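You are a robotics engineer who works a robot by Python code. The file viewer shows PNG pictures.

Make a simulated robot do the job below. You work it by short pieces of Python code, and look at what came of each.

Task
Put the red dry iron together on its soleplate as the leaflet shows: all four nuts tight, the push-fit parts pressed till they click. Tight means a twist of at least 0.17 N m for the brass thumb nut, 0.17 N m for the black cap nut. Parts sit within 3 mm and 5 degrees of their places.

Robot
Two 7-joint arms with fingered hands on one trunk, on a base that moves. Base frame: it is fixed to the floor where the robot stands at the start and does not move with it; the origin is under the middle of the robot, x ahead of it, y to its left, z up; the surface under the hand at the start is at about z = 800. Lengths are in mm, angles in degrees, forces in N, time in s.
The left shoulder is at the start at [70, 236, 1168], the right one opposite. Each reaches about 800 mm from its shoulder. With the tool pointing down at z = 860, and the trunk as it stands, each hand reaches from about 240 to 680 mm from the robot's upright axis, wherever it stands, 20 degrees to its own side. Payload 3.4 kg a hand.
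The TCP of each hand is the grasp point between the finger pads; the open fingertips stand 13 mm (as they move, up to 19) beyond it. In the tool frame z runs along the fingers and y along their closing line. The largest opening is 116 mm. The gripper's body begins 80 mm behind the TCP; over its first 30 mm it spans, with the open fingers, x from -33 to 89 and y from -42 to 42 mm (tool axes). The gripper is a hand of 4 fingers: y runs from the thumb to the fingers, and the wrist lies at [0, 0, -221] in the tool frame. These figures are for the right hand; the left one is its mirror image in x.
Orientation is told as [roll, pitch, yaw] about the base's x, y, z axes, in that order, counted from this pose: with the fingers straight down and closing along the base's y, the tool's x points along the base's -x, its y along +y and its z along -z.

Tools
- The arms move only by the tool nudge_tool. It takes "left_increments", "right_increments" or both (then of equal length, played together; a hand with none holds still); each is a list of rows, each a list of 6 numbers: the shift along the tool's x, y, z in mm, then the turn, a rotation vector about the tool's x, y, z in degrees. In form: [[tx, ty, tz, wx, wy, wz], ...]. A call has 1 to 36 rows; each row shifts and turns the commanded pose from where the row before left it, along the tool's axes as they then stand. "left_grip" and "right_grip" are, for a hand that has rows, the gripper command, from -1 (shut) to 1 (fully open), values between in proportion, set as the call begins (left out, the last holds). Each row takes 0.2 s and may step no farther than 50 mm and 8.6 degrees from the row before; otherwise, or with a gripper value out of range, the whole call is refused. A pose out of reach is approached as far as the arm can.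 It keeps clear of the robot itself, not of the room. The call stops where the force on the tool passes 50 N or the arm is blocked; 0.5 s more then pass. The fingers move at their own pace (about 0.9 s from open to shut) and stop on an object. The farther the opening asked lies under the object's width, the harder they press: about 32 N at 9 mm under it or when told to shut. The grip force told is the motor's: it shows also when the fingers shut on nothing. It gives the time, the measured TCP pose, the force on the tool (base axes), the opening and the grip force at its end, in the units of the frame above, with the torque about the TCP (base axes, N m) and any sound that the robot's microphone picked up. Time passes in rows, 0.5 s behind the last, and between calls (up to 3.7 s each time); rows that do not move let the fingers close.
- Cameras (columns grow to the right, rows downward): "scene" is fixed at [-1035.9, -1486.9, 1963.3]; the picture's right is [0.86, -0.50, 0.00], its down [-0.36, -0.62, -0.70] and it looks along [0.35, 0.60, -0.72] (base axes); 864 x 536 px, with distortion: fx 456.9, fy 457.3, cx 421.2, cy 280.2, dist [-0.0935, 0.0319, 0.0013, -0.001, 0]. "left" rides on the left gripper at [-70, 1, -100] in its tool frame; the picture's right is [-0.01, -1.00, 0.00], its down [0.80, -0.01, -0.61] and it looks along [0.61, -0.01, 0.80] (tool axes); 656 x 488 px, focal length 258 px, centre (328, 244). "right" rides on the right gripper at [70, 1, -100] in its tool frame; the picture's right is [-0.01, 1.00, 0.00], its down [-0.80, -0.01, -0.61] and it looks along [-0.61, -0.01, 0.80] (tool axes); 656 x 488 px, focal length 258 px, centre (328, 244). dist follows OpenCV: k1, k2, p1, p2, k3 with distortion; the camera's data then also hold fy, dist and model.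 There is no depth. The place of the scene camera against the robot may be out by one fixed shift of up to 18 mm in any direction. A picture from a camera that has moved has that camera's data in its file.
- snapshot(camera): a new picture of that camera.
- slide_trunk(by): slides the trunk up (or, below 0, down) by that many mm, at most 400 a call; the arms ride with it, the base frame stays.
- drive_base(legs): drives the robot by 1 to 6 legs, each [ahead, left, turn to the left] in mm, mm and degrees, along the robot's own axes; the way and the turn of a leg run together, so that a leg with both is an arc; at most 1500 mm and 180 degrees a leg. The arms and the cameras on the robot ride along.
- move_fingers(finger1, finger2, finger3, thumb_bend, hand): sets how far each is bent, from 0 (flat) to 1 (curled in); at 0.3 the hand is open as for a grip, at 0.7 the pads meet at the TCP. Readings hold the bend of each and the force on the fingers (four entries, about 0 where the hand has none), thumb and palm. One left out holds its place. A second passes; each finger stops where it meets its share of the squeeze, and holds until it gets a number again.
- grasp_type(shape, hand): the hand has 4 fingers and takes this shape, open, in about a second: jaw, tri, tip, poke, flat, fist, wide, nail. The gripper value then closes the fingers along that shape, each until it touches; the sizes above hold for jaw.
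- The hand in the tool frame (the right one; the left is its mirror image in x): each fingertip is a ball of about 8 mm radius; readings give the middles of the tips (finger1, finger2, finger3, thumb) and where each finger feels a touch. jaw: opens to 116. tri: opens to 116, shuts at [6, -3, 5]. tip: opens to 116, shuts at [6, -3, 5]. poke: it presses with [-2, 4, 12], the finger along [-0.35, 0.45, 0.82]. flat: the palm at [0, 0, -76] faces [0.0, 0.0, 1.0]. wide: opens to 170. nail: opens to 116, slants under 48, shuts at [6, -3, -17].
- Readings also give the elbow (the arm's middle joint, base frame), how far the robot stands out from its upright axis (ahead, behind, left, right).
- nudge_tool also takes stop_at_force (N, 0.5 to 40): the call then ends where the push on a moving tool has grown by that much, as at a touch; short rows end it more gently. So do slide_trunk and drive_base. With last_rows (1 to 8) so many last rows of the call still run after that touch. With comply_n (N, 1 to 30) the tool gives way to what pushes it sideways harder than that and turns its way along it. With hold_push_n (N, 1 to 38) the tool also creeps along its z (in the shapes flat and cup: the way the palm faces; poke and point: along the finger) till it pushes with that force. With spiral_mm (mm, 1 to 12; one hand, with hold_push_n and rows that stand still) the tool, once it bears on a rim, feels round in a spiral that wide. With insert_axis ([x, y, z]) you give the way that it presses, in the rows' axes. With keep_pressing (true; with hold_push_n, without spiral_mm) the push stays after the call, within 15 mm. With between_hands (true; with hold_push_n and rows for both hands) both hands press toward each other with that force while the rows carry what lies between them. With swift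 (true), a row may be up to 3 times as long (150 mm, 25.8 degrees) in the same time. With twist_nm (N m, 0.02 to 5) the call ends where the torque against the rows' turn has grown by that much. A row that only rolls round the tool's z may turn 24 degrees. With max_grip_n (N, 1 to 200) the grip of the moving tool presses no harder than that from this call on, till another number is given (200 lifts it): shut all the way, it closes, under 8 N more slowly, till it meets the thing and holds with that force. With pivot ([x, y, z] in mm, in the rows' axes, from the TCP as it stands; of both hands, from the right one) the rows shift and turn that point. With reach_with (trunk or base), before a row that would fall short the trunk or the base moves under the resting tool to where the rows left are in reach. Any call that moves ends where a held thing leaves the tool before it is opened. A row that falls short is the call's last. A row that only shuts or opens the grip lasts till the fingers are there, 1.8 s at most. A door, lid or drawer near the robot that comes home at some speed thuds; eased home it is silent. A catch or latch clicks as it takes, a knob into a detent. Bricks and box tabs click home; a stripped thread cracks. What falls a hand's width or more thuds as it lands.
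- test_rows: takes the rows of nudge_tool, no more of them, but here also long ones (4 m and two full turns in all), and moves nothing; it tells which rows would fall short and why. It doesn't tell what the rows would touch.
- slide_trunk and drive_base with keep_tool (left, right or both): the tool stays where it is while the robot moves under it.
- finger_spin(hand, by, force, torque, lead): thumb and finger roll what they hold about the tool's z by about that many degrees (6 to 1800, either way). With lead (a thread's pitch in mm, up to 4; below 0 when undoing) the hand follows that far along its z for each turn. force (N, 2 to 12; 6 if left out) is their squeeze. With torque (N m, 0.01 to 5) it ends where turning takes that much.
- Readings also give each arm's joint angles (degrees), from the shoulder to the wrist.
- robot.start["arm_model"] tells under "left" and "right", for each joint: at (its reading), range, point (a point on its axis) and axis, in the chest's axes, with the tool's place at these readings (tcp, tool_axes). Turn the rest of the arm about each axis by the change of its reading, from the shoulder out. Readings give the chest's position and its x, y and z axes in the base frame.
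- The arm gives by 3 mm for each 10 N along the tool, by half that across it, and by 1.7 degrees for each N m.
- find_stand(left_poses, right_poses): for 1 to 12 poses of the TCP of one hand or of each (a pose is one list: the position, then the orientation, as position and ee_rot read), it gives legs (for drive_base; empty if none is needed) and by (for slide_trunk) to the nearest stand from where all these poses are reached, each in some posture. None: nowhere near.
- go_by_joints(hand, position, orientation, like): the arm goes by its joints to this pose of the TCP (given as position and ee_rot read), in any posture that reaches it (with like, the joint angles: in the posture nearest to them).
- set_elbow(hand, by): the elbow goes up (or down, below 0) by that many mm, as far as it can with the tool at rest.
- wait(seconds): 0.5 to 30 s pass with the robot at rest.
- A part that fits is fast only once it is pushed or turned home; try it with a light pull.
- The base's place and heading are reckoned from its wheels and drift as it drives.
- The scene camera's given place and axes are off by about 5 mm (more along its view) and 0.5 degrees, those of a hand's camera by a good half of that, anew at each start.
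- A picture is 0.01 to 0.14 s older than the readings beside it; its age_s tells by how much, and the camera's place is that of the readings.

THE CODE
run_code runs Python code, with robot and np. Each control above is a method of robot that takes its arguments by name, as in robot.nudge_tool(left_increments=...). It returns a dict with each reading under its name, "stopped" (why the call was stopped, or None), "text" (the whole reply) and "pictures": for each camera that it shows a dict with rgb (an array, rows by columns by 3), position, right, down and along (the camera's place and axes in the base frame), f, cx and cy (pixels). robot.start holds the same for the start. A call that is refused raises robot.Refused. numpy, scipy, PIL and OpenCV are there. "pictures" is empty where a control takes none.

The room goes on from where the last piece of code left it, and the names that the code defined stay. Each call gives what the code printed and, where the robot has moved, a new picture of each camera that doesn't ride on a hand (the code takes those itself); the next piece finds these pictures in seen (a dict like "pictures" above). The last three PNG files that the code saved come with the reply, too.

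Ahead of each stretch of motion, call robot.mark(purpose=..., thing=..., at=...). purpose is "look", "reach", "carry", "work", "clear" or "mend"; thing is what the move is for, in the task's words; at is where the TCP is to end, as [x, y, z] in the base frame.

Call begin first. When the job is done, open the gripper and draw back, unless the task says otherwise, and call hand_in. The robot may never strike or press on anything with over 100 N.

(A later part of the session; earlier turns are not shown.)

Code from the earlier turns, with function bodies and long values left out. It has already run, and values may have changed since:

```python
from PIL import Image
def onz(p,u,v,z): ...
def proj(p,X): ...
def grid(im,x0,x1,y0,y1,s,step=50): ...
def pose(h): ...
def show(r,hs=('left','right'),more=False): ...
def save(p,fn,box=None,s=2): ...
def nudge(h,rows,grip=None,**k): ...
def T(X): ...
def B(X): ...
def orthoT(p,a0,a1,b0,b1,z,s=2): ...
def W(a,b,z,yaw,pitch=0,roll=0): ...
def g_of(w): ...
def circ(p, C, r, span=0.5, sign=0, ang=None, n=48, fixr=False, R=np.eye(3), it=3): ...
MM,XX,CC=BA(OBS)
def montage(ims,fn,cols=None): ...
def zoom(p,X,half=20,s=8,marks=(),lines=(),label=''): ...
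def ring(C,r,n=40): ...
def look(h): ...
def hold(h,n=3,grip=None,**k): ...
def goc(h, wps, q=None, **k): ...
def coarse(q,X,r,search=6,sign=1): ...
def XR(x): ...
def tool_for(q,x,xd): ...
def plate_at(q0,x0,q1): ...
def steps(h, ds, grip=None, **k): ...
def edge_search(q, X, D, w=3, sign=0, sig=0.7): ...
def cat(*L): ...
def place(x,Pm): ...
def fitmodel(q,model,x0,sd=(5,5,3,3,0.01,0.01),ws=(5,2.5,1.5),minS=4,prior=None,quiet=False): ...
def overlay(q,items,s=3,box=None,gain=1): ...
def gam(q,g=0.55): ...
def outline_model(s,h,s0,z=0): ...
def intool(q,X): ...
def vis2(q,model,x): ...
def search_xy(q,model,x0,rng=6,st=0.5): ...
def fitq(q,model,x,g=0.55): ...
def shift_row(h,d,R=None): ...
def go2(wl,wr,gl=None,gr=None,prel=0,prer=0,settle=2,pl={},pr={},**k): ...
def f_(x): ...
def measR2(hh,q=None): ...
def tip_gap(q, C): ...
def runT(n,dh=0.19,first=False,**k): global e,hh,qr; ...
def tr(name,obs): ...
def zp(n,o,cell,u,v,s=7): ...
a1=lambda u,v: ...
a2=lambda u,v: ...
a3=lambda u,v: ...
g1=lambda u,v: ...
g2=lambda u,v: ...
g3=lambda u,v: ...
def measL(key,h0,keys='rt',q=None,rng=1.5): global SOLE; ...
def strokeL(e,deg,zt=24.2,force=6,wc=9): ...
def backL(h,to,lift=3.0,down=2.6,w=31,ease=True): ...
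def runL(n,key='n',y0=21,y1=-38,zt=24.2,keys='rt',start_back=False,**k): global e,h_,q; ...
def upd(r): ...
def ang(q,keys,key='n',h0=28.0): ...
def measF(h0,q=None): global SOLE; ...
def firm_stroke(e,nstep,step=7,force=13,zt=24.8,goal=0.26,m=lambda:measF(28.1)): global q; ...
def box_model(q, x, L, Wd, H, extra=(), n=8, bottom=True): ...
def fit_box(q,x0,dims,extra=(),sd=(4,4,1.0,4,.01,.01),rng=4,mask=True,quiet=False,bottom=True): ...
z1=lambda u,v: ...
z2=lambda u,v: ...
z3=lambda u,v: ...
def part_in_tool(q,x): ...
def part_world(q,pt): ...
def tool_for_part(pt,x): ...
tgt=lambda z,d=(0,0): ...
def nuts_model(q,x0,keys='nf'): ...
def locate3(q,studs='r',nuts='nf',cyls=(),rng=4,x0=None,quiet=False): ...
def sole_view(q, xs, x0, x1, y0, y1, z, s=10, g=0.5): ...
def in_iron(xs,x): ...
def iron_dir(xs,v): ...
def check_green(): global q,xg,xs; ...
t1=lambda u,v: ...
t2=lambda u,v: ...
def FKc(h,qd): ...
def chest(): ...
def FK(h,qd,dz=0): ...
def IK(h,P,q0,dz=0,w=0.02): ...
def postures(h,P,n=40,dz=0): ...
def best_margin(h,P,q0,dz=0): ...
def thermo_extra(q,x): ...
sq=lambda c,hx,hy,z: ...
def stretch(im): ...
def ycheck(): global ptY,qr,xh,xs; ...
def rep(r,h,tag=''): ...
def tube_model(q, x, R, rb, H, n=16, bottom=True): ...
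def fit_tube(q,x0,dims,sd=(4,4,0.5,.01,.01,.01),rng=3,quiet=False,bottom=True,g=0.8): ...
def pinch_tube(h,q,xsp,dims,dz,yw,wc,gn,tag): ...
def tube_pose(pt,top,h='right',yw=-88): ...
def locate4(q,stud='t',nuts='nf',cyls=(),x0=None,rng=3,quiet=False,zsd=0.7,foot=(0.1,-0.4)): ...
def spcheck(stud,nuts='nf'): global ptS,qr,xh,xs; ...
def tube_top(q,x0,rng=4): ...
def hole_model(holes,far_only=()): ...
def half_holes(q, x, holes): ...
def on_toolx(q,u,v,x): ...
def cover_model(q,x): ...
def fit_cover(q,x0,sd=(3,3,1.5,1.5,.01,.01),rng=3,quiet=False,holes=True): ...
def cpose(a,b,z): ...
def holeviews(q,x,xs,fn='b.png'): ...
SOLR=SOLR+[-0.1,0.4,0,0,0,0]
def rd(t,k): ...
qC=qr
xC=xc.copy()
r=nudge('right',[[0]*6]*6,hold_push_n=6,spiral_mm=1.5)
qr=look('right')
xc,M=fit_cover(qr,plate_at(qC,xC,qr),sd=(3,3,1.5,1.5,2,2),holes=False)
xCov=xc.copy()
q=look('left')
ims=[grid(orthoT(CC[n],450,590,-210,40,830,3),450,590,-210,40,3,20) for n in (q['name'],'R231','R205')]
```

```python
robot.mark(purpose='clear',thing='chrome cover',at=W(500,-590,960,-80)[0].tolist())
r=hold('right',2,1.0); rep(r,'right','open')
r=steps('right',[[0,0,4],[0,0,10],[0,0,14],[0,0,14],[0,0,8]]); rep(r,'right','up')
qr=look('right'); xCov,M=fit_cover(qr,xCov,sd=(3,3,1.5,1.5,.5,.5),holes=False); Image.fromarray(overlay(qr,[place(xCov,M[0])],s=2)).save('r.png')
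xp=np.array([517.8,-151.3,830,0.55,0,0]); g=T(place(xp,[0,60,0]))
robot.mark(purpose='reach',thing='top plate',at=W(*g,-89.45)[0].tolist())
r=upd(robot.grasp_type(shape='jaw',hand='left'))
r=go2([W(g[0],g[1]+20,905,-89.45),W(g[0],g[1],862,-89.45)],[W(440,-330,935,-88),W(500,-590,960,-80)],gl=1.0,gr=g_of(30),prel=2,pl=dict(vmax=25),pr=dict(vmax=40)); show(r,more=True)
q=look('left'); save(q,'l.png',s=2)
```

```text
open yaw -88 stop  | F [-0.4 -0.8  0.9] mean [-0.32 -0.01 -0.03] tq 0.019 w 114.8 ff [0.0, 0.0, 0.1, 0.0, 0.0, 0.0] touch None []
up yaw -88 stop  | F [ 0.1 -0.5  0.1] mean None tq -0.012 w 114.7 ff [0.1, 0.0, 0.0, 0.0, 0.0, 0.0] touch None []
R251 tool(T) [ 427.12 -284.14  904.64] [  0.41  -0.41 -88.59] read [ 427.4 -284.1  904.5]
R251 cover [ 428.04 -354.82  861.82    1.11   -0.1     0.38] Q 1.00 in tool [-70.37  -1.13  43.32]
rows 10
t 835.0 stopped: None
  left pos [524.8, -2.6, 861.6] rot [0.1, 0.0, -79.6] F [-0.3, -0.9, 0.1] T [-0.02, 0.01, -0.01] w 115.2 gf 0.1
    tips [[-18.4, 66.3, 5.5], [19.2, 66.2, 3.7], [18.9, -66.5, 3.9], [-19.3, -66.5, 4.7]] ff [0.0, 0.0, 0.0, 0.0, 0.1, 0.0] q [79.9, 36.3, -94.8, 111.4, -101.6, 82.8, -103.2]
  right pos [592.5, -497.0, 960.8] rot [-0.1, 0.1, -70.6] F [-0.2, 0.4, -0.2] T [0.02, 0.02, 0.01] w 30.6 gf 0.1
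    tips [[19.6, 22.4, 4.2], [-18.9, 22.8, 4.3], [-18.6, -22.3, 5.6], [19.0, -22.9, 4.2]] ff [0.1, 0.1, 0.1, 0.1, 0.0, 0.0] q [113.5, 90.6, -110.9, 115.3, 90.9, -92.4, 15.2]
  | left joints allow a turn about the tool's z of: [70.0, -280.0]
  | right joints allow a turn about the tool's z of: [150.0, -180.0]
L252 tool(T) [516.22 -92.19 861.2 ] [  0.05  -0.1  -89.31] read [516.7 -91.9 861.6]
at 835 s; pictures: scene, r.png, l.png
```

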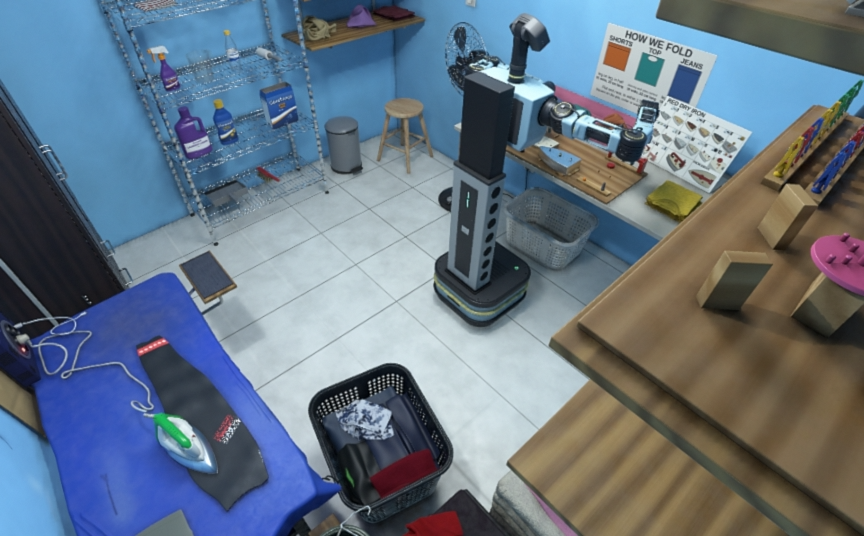

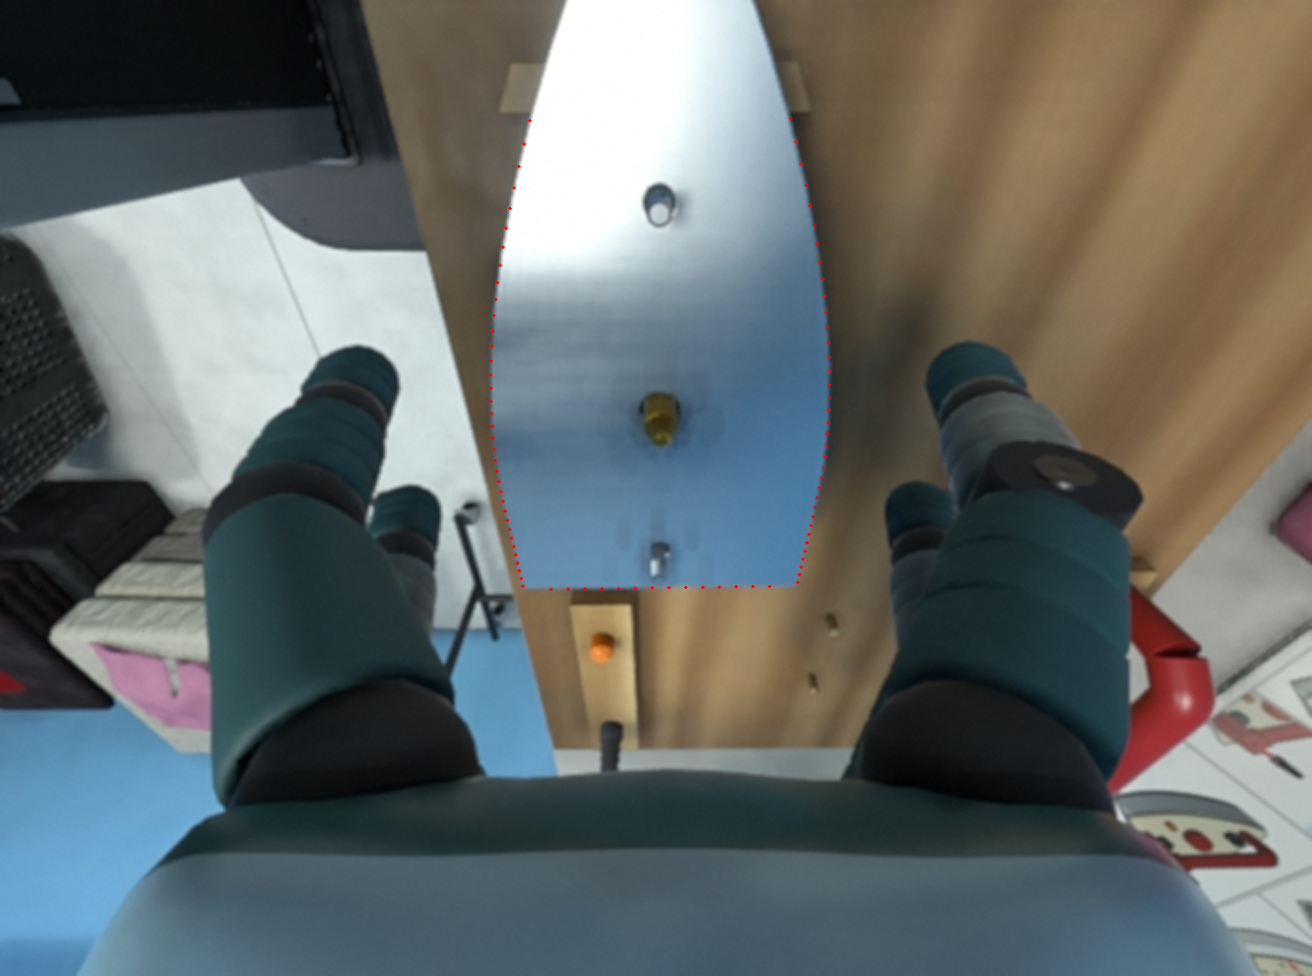

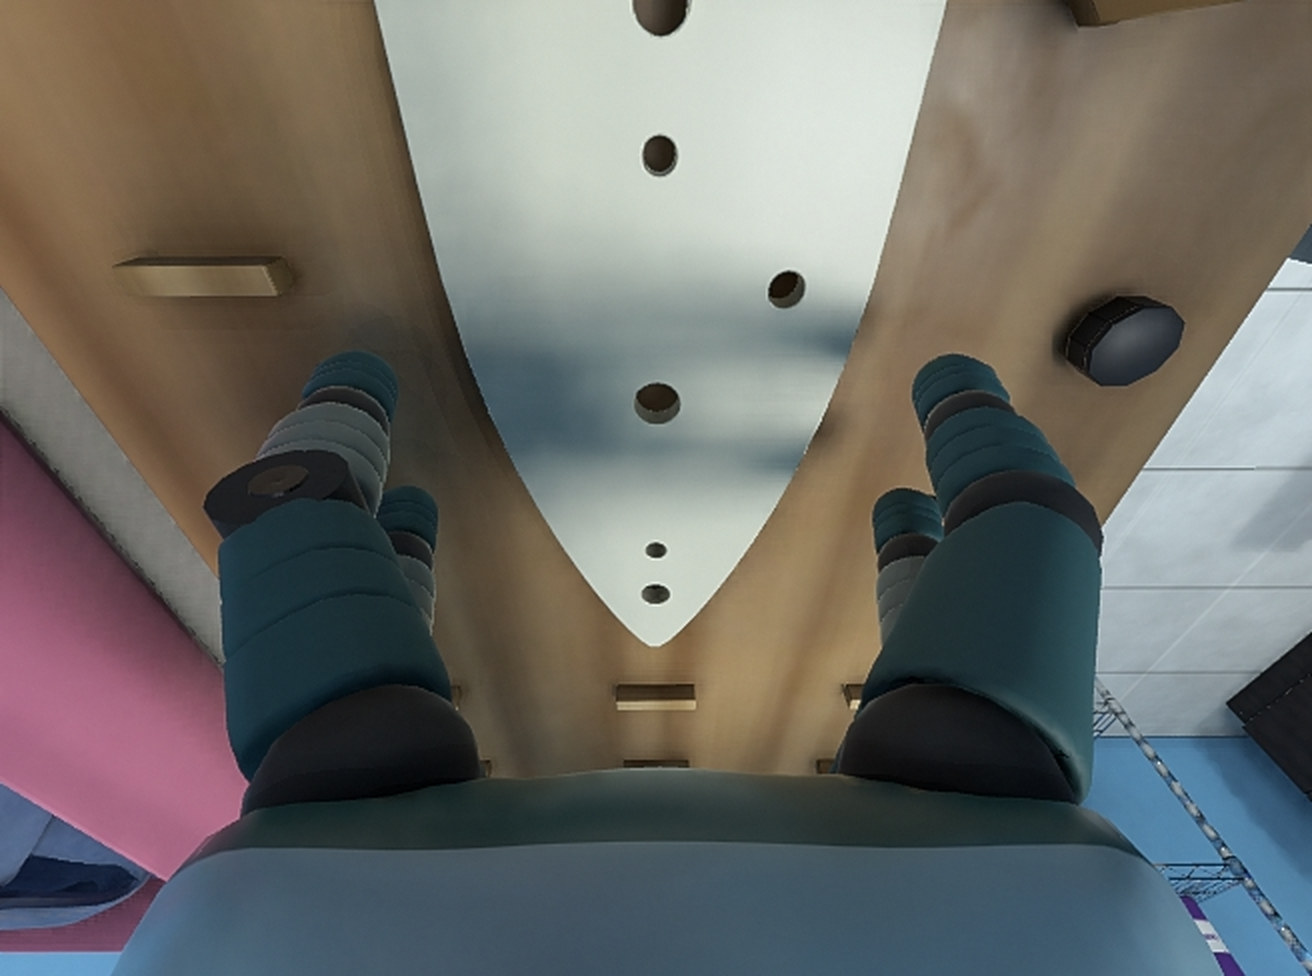

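```python
G=gam(q,0.9); xp=np.array([517.5,-151.3,830,0.6,0,0])
HT0={'r':((0,0),3.75),'l':((-32,28),4.4),'m':((0,60),6.3),'t':((0,118),3.75),'hf':((0,141),5.4)}
cs={}
for k,(c,r_) in HT0.items():
    C=coarse(G,place(xp,[c[0],c[1],0]),r_,4); C,rr,e=circ(G,C,r_,0.3,1); cs[k]=(C,rr); print(k,T(C).round(2),round(rr,2),round(e,2))
d=np.linalg.norm(cs['t'][0]-cs['r'][0]); hcam=q['position'][2]-830; ztop=q['position'][2]-hcam*118/d; print(d,ztop)
P={k:onz(q,*proj(q,v[0]),ztop) for k,v in cs.items()}; v=T(P['t']-P['r']); xp=np.r_[T(P['r']),np.degrees(np.arctan2(-v[0],v[1])),0,0]; print(xp.round(2))
for k in P: print(k,in_iron(xp,T(P[k])).round(2),round(cs[k][1]*118/d,2))
s_=np.linspace(-20,165,38); res=[]
for sg in (1,-1):
    h0=54.3*(1-np.clip((s_-20)/157,0,1)**2); dh=np.gradient(h0,s_); Pm=np.c_[sg*h0,s_,0*s_]; Dm=np.c_[sg*dh,np.ones_like(s_),0*s_]; Dm/=np.linalg.norm(Dm,axis=1)[:,None]
    uv,nv,m=edge_search(G,place(xp,Pm),Dm@XR(xp)[1].T,6); p_,Q_=XR(xp)
    res.append(np.array([Q_.T@(onz(q,u,v,p_[2])-p_) for u,v in uv]))
for a,b in list(zip(*res))[::3]: print(a[:2].round(2),b[:2].round(2))
```

```text
r [ 516.78 -152.21  830.  ] 3.77 0.05
l [ 484.76 -124.82  830.  ] 4.51 0.05
m [516.19 -92.68 830.  ] 6.54 0.06
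t [515.49 -35.21 830.  ] 3.67 0.07
hf [515.19 -12.24 830.  ] 5.39 0.09
117.00725138934186 828.8828468649813
[ 516.77 -152.13  828.88    0.63    0.      0.  ]
r [0. 0. 0.] 3.8
l [-31.99  27.98   0.  ] 4.55
m [ 0.07 60.04  0.  ] 6.6
t [  0. 118.   0.] 3.7
hf [ -0.05 141.17   0.  ] 5.44
[ 53.94 -20.06] [-53.7 -20.1]
[53.96 -5.06] [-53.63  -5.13]
[53.97  9.93] [-53.64   9.86]
[53.65 24.86] [-53.39  24.79]
[52.25 39.63] [-51.65  39.44]
[50.33 54.49] [-50.03  54.36]
[47.36 69.28] [-47.21  69.2 ]
[43.74 84.23] [-43.28  83.95]
[39.22 99.27] [-39.07  99.15]
[ 33.72 114.37] [-33.68 114.34]
[ 27.4  129.74] [-27.34 129.68]
[ 20.15 145.34] [-20.12 145.31]
[ 11.74 160.95] [-11.62 160.76]
at 835 s; pictures: none, as the robot has not moved
```

```python
OT=np.array([[-36,53.8],[-20,53.8],[10,53.8],[24.8,53.5],[39.5,51.95],[54.4,50.2],[69.2,47.3],[84.1,43.5],[99.2,39.15],[114.4,33.7],[129.7,27.4],[145.3,20.1],[160.9,11.7]])
sT=np.linspace(-34,160,40); hT=np.interp(sT,*OT.T)
HT=[((0,0),3.8),((-32,28),4.55),((0,60),6.6),((0,118),3.75),((0,141.1),5.45),((0,-25),5.45)]
def fit_top(q,x0,sd=(3,3,1.5,1.5,.01,.01),rng=3,quiet=False,holes=None):
    x0=np.array(x0,float); hs=HT if holes is None else [HT[i] for i in holes]
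    M=vis2(q,cat(*([half_holes(q,x0,hs)] if hs else []),outline_model(sT,hT,-38.0)),x0); uv=proj(q,place(x0,M[0])); ok=(uv[:,1]>4)&(uv[:,0]>4)&(uv[:,0]<651); M=(M[0][ok],M[1][ok]); G=gam(q,0.9)
    x=search_xy(G,M,x0,rng,0.5); x=fitmodel(G,M,x,sd=sd,ws=(3,1.5,1.5),prior=np.r_[x[:2],x0[2:]],quiet=True)
    if not quiet: print(q['name'],'top plate',x.round(2),'Q %.2f'%fitq(q,M,x),'in tool',intool(q,B(x[:3])).round(2))
    return x,M
xp,M=fit_top(q,xp); g=T(place(xp,[0,53,0])); yw=xp[3]-90
robot.mark(purpose='reach',thing='top plate',at=W(*g,yw)[0].tolist())
r=goc('left',[W(g[0],g[1],g[2]+20,yw),W(g[0],g[1],g[2]+14,yw)],q,pk=dict(vmax=12,blend=4,settle=2)); rep(r,'left')
q=look('left'); xp,M=fit_top(q,xp); g=T(place(xp,[0,53,0])); e=g-T(q['tool'][0]); print('err',e.round(2))
if abs(e[0])<2:
    r=steps('left',[e*[0.8,0.8,0.35],e*[0,0,0.35],e*[0,0,0.2],e*[0,0,0.1]],stop_at_force=3); rep(r,'left','down')
    q=look('left'); xp,M=fit_top(q,xp)
Image.fromarray(overlay(q,[place(xp,M[0])],s=2)).save('l.png')
```

```text
L252 top plate [ 516.9  -152.17  829.05    0.67   -0.     -0.  ] Q 0.97 in tool [-59.93  -0.07  32.26]
 yaw -89 stop  | F [ 0.8 -0.7  0. ] mean [0.12 0.09 0.15] tq 0.015 w 115.2 ff [0.0, 0.0, 0.1, 0.0, 0.0, 0.0] touch None []
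L253 tool(T) [517.   -99.95 842.75] [ -0.02  -0.15 -89.3 ] read [ 516.4 -101.1  843.8]
L253 top plate [ 517.72 -152.58  828.73    0.64   -0.     -0.  ] Q 0.92 in tool [-52.6    0.08  14.15]
err [  0.13   0.37 -14.02]
down yaw -89 stop  | F [-1.3 -0.1 -0.4] mean None tq 0.045 w 115.2 ff [0.0, 0.1, 0.0, 0.0, 0.1, 0.0] touch None []
L254 tool(T) [517.19 -98.11 830.57] [ -0.08  -0.06 -89.31] read [518.1 -99.1 830.5]
L254 top plate [ 517.64 -151.45  829.31    0.62   -0.     -0.01] Q 0.95 in tool [-53.34  -0.2    1.31]
at 837 s; pictures: scene, l.png
```

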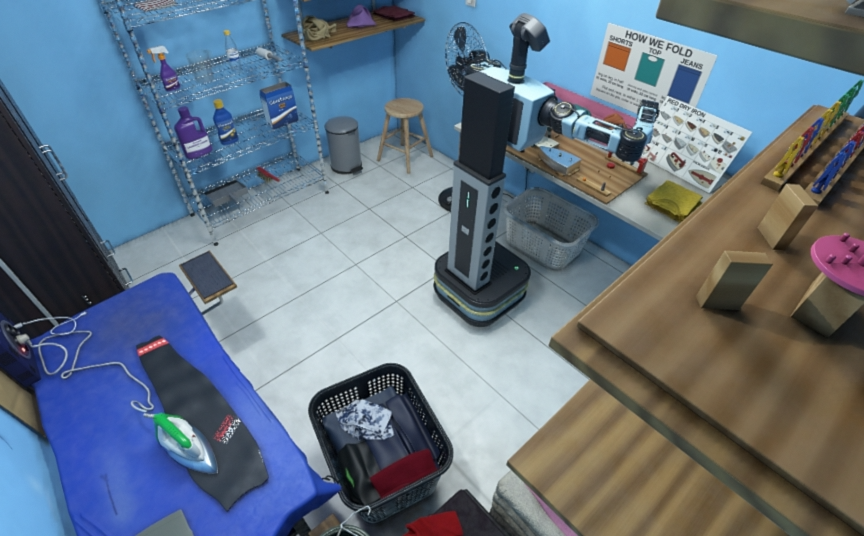

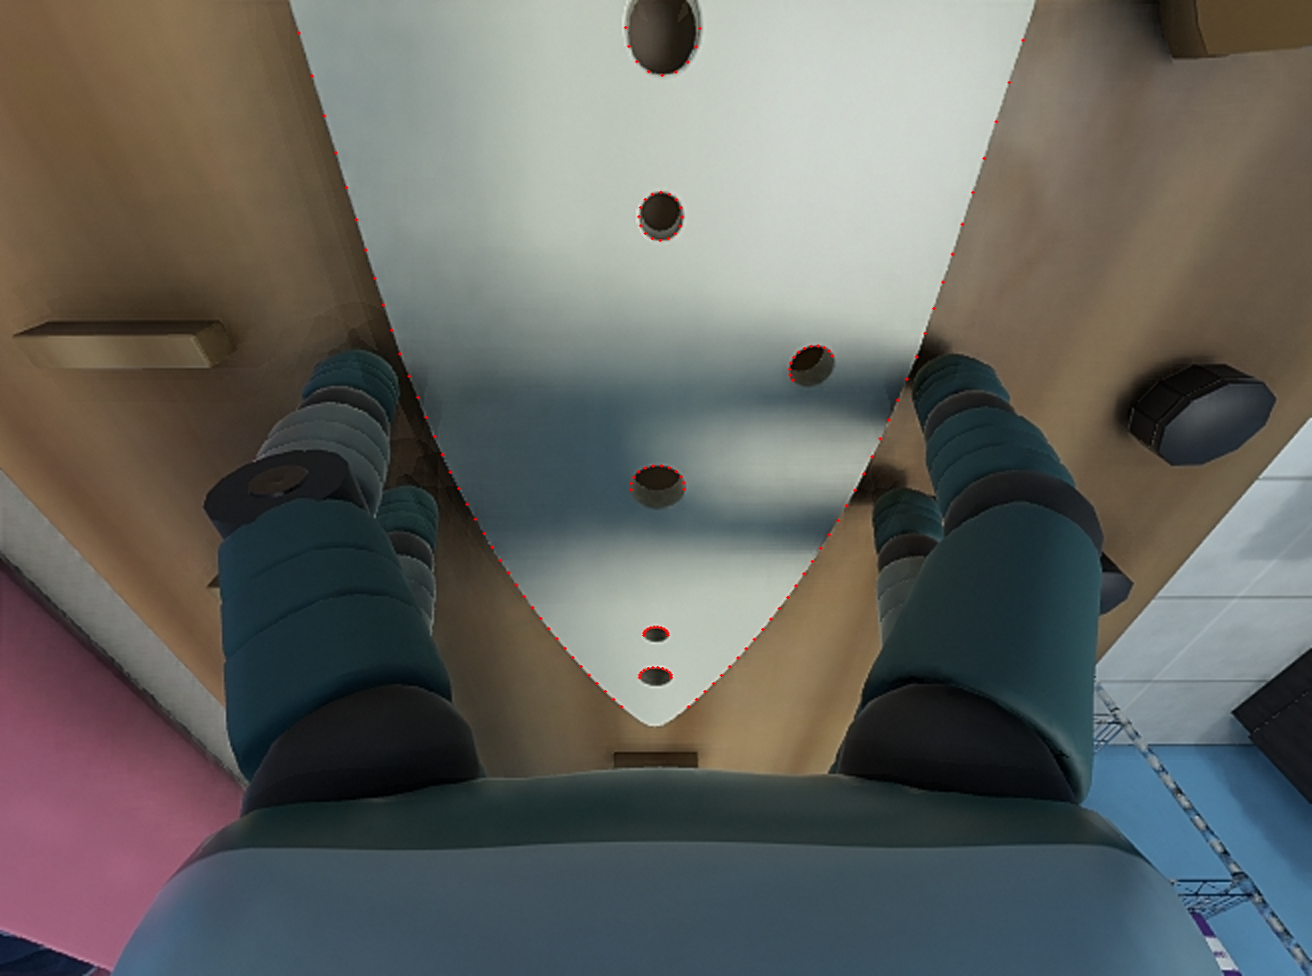

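```python
r=nudge('left',[shift_row('left',[-0.1,0,-1.9])]+[[0]*6]*5,g_of(80),max_grip_n=10); rep(r,'left','grip'); print(r['left_fingertips'])
q=look('left'); xp,M=fit_top(q,xp,sd=(3,3,1.5,1.5,1,1)); qG=q; xG=xp.copy()
SOLE=np.array([427.8,-354.4,820.7,1.0,0,0])
robot.mark(purpose='carry',thing='top plate',at=tool_for(q,xp,[SOLE[0],SOLE[1],SOLE[2]+48.3,SOLE[3],0,0])[0].tolist())
r=steps('left',[[0,0,2],[0,0,5],[0,0,8],[0,0,8],[0,0,0],[0,0,0]]); rep(r,'left','lift')
q=look('left'); xp,M=fit_top(q,plate_at(qG,xG,q),sd=(3,3,1.5,1.5,2,2))
Image.fromarray(overlay(q,[place(xp,M[0])],s=2)).save('l.png')
```

```text
grip yaw -89 stop  | F [-0.3  0.1  1.8] mean [ 0.35 -0.02  0.55] tq 0.005 w 98.2 ff [10.4, 7.2, 6.7, 0.0, 10.6, 0.1] touch [[-19.5, 54.4, -2.0], [16.9, 48.3, 3.0], [17.4, -46.1, 3.8], [-19.4, -51.9, -0.2]] []
[[-18.2, 61.0, 5.2], [19.8, 53.4, 6.4], [19.4, -51.6, 5.5], [-19.4, -57.0, 5.3]]
L255 tool(T) [517.   -98.73 828.13] [ -0.05   0.08 -89.4 ] read [517.  -99.5 828. ]
L255 top plate [ 518.64 -152.11  829.37    0.82    0.13   -0.25] Q 0.90 in tool [-53.4    1.08  -1.32]
lift yaw -89 stop  | F [-0.   0.3 -1.1] mean [-0.61  0.16 -0.68] tq -0.009 w 98.2 ff [10.2, 7.3, 6.8, 0.0, 10.7, 0.0] touch [[-19.7, 53.9, -1.7], [16.8, 48.1, 3.0], [16.6, -46.0, 4.4], [-19.7, -51.9, 0.2]] []
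L256 tool(T) [517.64 -97.37 849.52] [ -0.03  -0.01 -89.44] read [517.2 -98.5 850. ]
L256 top plate [ 519.21 -150.73  851.23    0.78   -0.56   -0.21] Q 0.91 in tool [-53.37   1.04  -1.7 ]
at 840 s; pictures: scene, l.png
```

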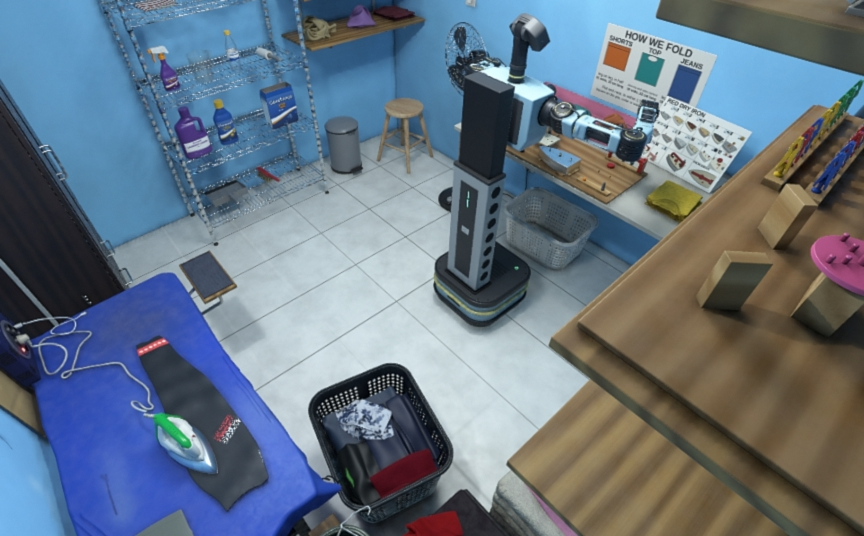

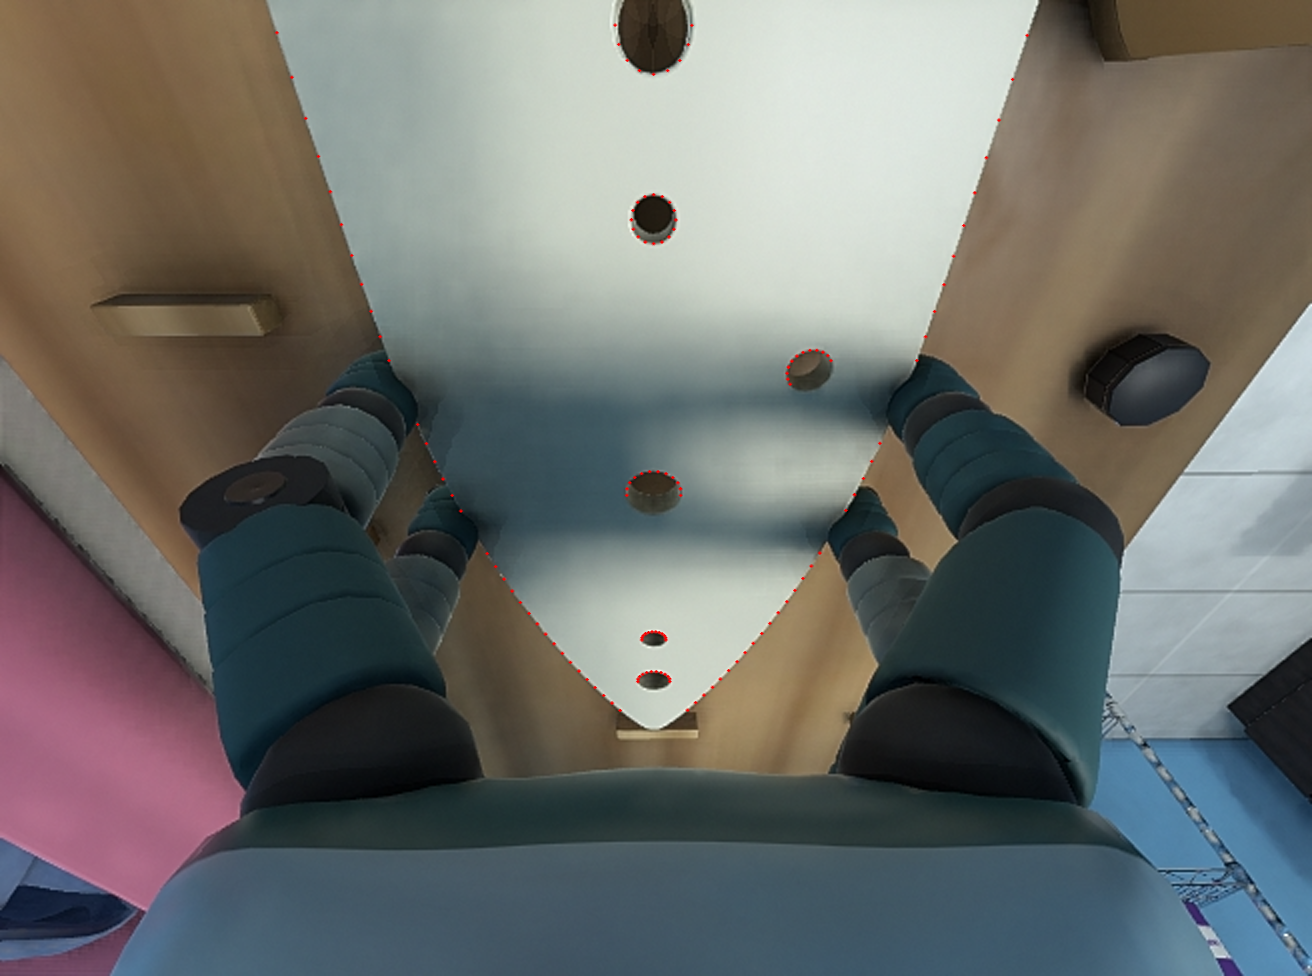

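```python
qC=q; xC=xp.copy()
def tpose(a,b,z): return tool_for(qC,xC,[a,b,z,SOLE[3],0,0])
wps=[tpose(517,-152,895),tpose(470,-250,912),tpose(SOLE[0]+2,SOLE[1]+6,906),tpose(SOLE[0],SOLE[1],SOLE[2]+56.2+8+5)]
r=goc('left',wps,q,pk=dict(vmax=28,blend=14,settle=2)); rep(r,'left','hover'); print(r['left_joint angles'])
q=look('left'); xp,M=fit_top(q,plate_at(qC,xC,q),sd=(3,3,1.5,1.5,2,2),holes=[1,3,4])
def holeviews2(q,x,xs,fn='b.png'):
    ims=[]
    for c,rr,tip in (([0,0,0],3.8,[0,0,56.2]),([0,60,0],6.6,[0.7,60,56.]),([0,118,0],3.75,[0,118,56.2])):
        ims.append(zoom(gam(q,0.5),place(x,c),22,12,marks=[place(xs,tip)],lines=[ring(place(x,c),rr),ring(place(x,np.array(c)-[0,0,8]),rr)]))
    montage(ims,fn)
holeviews2(q,xp,SOLE); save(q,'l.png',s=2)
```

```text
hover yaw -89 stop  | F [-0.4 -0.1 -2. ] mean [-0.34 -0.21 -1.18] tq -0.002 w 98.6 ff [10.7, 7.4, 6.5, 0.1, 11.5, 0.1] touch [[-19.8, 54.5, -1.8], [16.6, 47.9, 2.0], [17.7, -46.3, 4.4], [-19.3, -52.4, -0.1]] []
[81.5, -5.9, -94.2, 93.6, -98.4, 87.9, -79.4]
L257 tool(T) [ 425.15 -301.7   888.22] [ -0.13   0.96 -89.36] read [ 425.9 -302.6  888. ]
L257 top plate [ 426.96 -355.15  889.21    0.88    0.15    0.19] Q 0.99 in tool [-53.45   1.21  -1.89]
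at 843 s; pictures: scene, b.png, l.png
```

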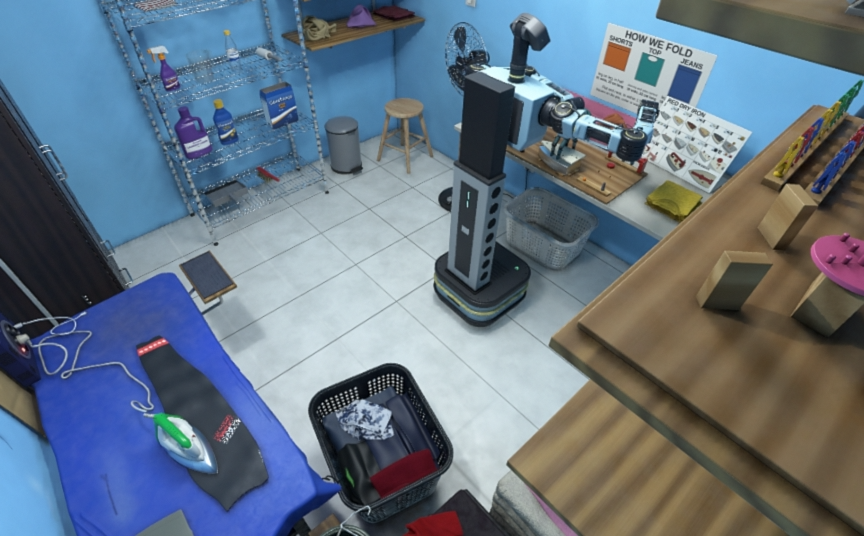

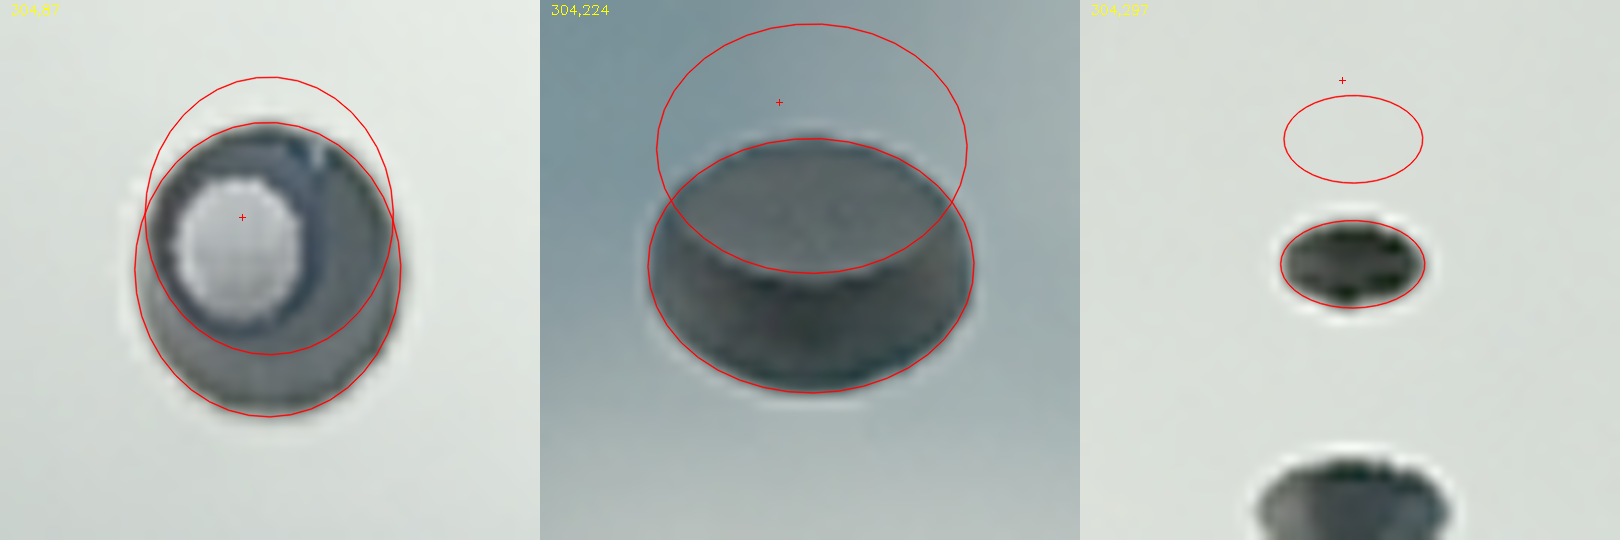

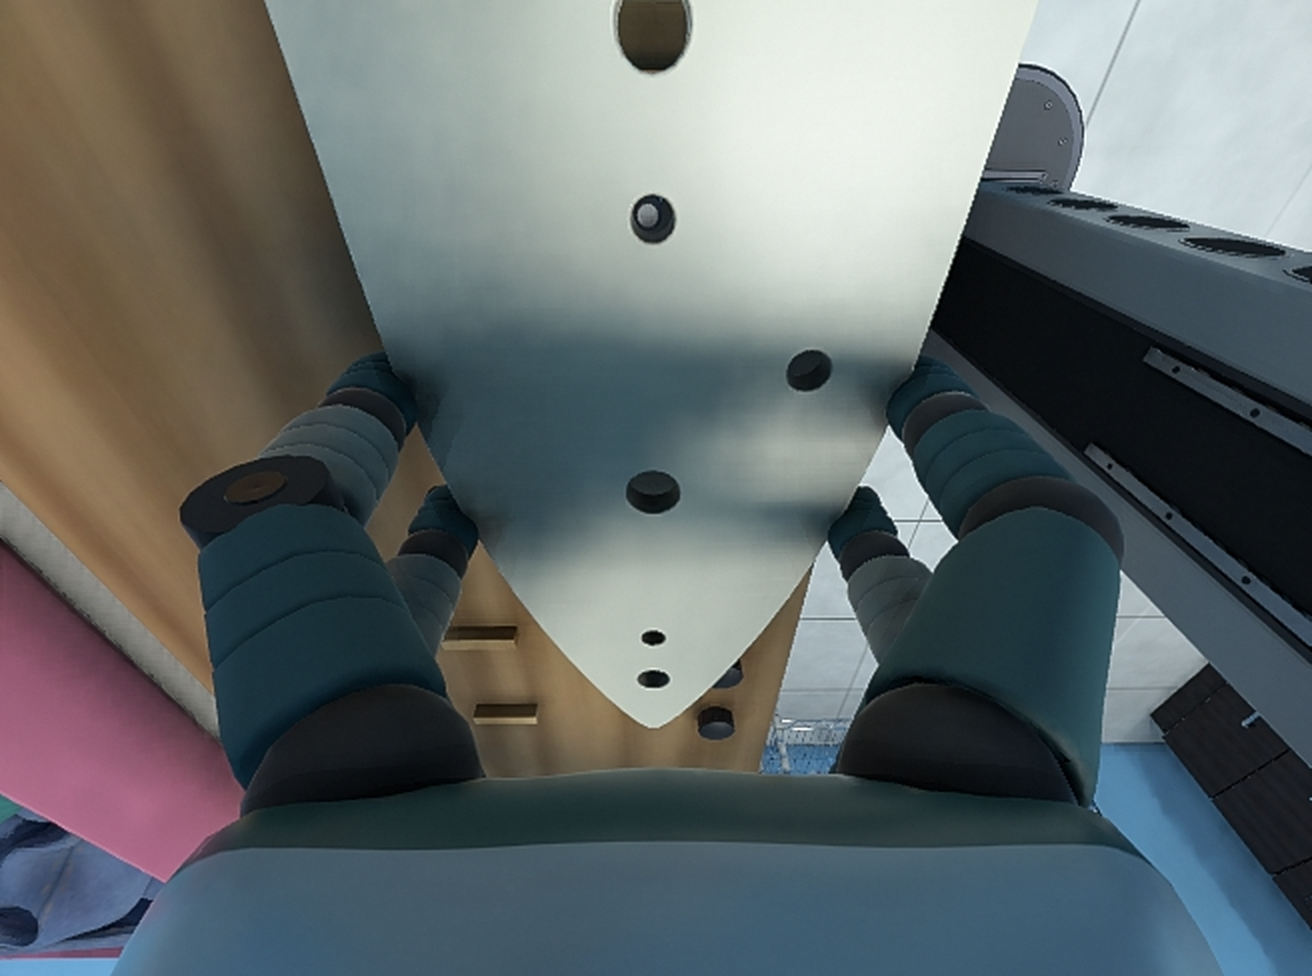

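```python
SOLE=np.array([427.85,-353.45,820.7,1.0,0,0]); qC=q; xC=xp.copy()
r=steps('left',[[0.9,1.6,-1.5,0.1],[0,0,0],[0,0,0]]); 
q=look('left'); xp,M=fit_top(q,plate_at(qC,xC,q),sd=(3,3,1.5,1.5,2,2),holes=[1,3,4]); holeviews2(q,xp,SOLE)
```

```text
L258 tool(T) [ 425.39 -299.73  885.61] [ -0.23   0.87 -88.88] read [ 426.4 -301.1  887.3]
L258 top plate [ 427.65 -353.16  886.68    1.36    0.05    0.31] Q 0.99 in tool [-53.44   1.21  -1.88]
at 844 s; pictures: scene, b.png
```

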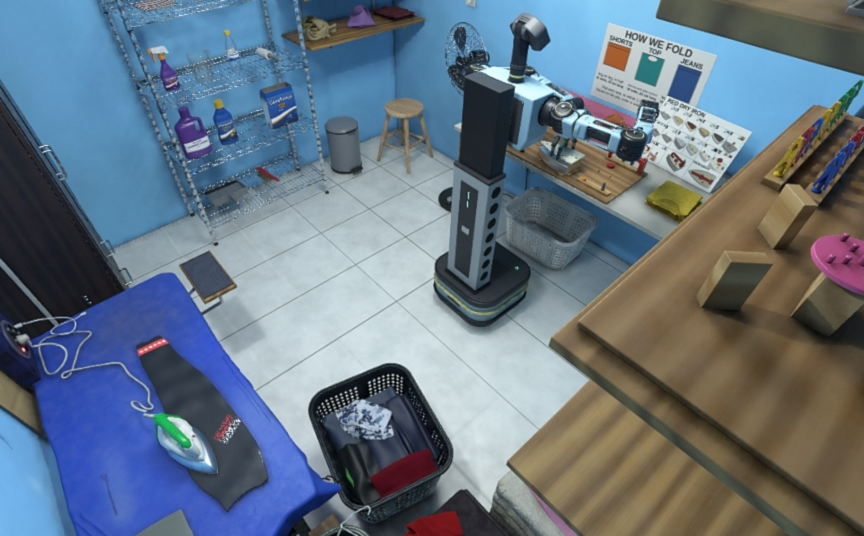

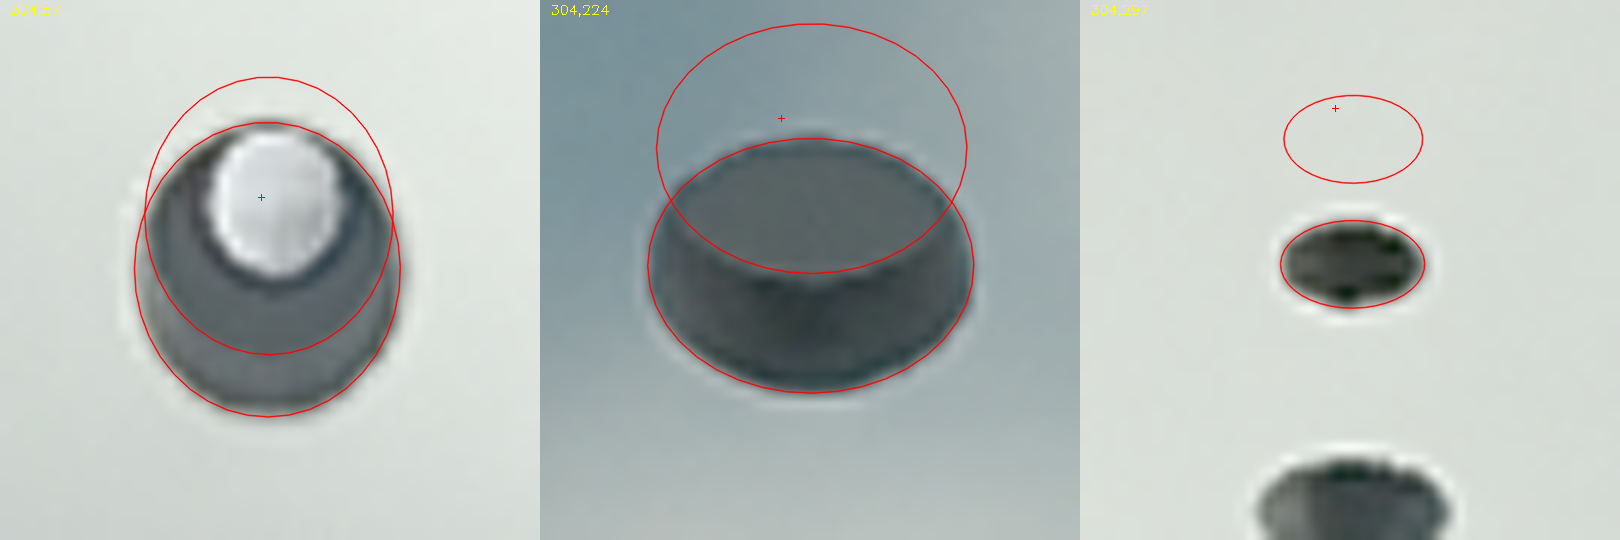

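```python
qC=q; xC=xp.copy()
r=steps('left',[[0.1,0,-1,-0.15]]+[[0,0,-1.5]]*7+[[0,0,0],[0,0,0]],stop_at_force=3); rep(r,'left','on'); print(T(np.array(r['left_torque'])).round(3))
q=look('left'); xp,M=fit_top(q,plate_at(qC,xC,q),sd=(3,3,1.5,1.5,2,2),holes=[1,4]); holeviews2(q,xp,SOLE)
```

```text
on yaw -89 stop  | F [ 0.3 -0.5 -1. ] mean [ 0.07 -0.   -0.89] tq 0.014 w 98.2 ff [11.2, 7.3, 6.1, 0.0, 12.3, 0.1] touch [[-19.0, 53.7, -1.8], [16.7, 47.9, 2.5], [16.9, -46.0, 4.7], [-19.2, -51.8, 0.6]] []
[-0.02   0.003  0.02 ]
L259 tool(T) [ 425.18 -301.85  876.09] [ -0.21   0.84 -88.9 ] read [ 424.8 -301.7  876.1]
L259 top plate [ 427.56 -355.29  877.07    1.39    0.17    0.26] Q 0.98 in tool [-53.45   1.35  -1.77]
at 846 s; pictures: scene, b.png
```

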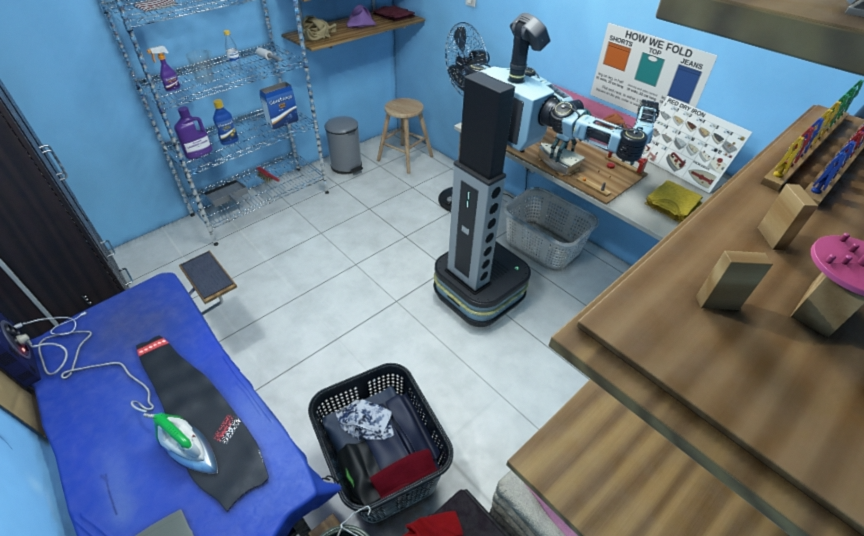

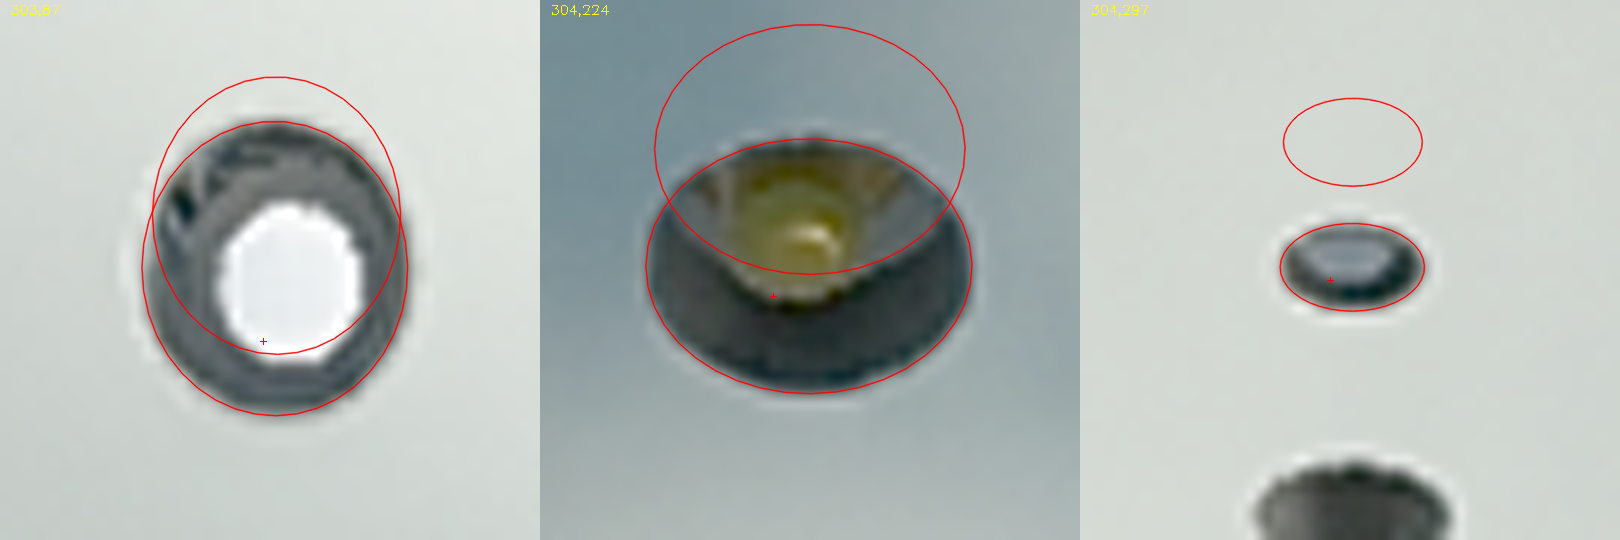

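```python
qC=q; xC=xp.copy()
r=steps('left',[[0.2,0.1,-1]]+[[0,0,-1.0]]*6+[[0,0,0]],stop_at_force=2.5); rep(r,'left','on'); print(T(np.array(r['left_torque'])).round(3))
q=look('left'); xp,M=fit_top(q,plate_at(qC,xC,q),sd=(3,3,1.5,1.5,2,2),holes=[1,4]); holeviews2(q,xp,SOLE)
```

```text
on yaw -89 stop stopped in row 5 (left hand): the force on the tool changed by as much | F [-0.  -0.1  0.3] mean None tq -0.010 w 98.0 ff [11.2, 7.4, 6.2, 0.1, 12.4, 0.1] touch [[-19.6, 53.6, -2.8], [16.5, 47.6, 2.1], [17.1, -45.2, 2.8], [-19.0, -52.3, 1.2]] []
[-0.035 -0.024 -0.01 ]
L260 tool(T) [ 426.6  -300.56  876.21] [ -0.23   0.87 -88.83] read [ 427.7 -302.   875.6]
L260 top plate [ 429.12 -353.99  877.41    1.46    0.03    0.23] Q 0.97 in tool [-53.44   1.42  -2.01]
at 847 s; pictures: scene, b.png
```

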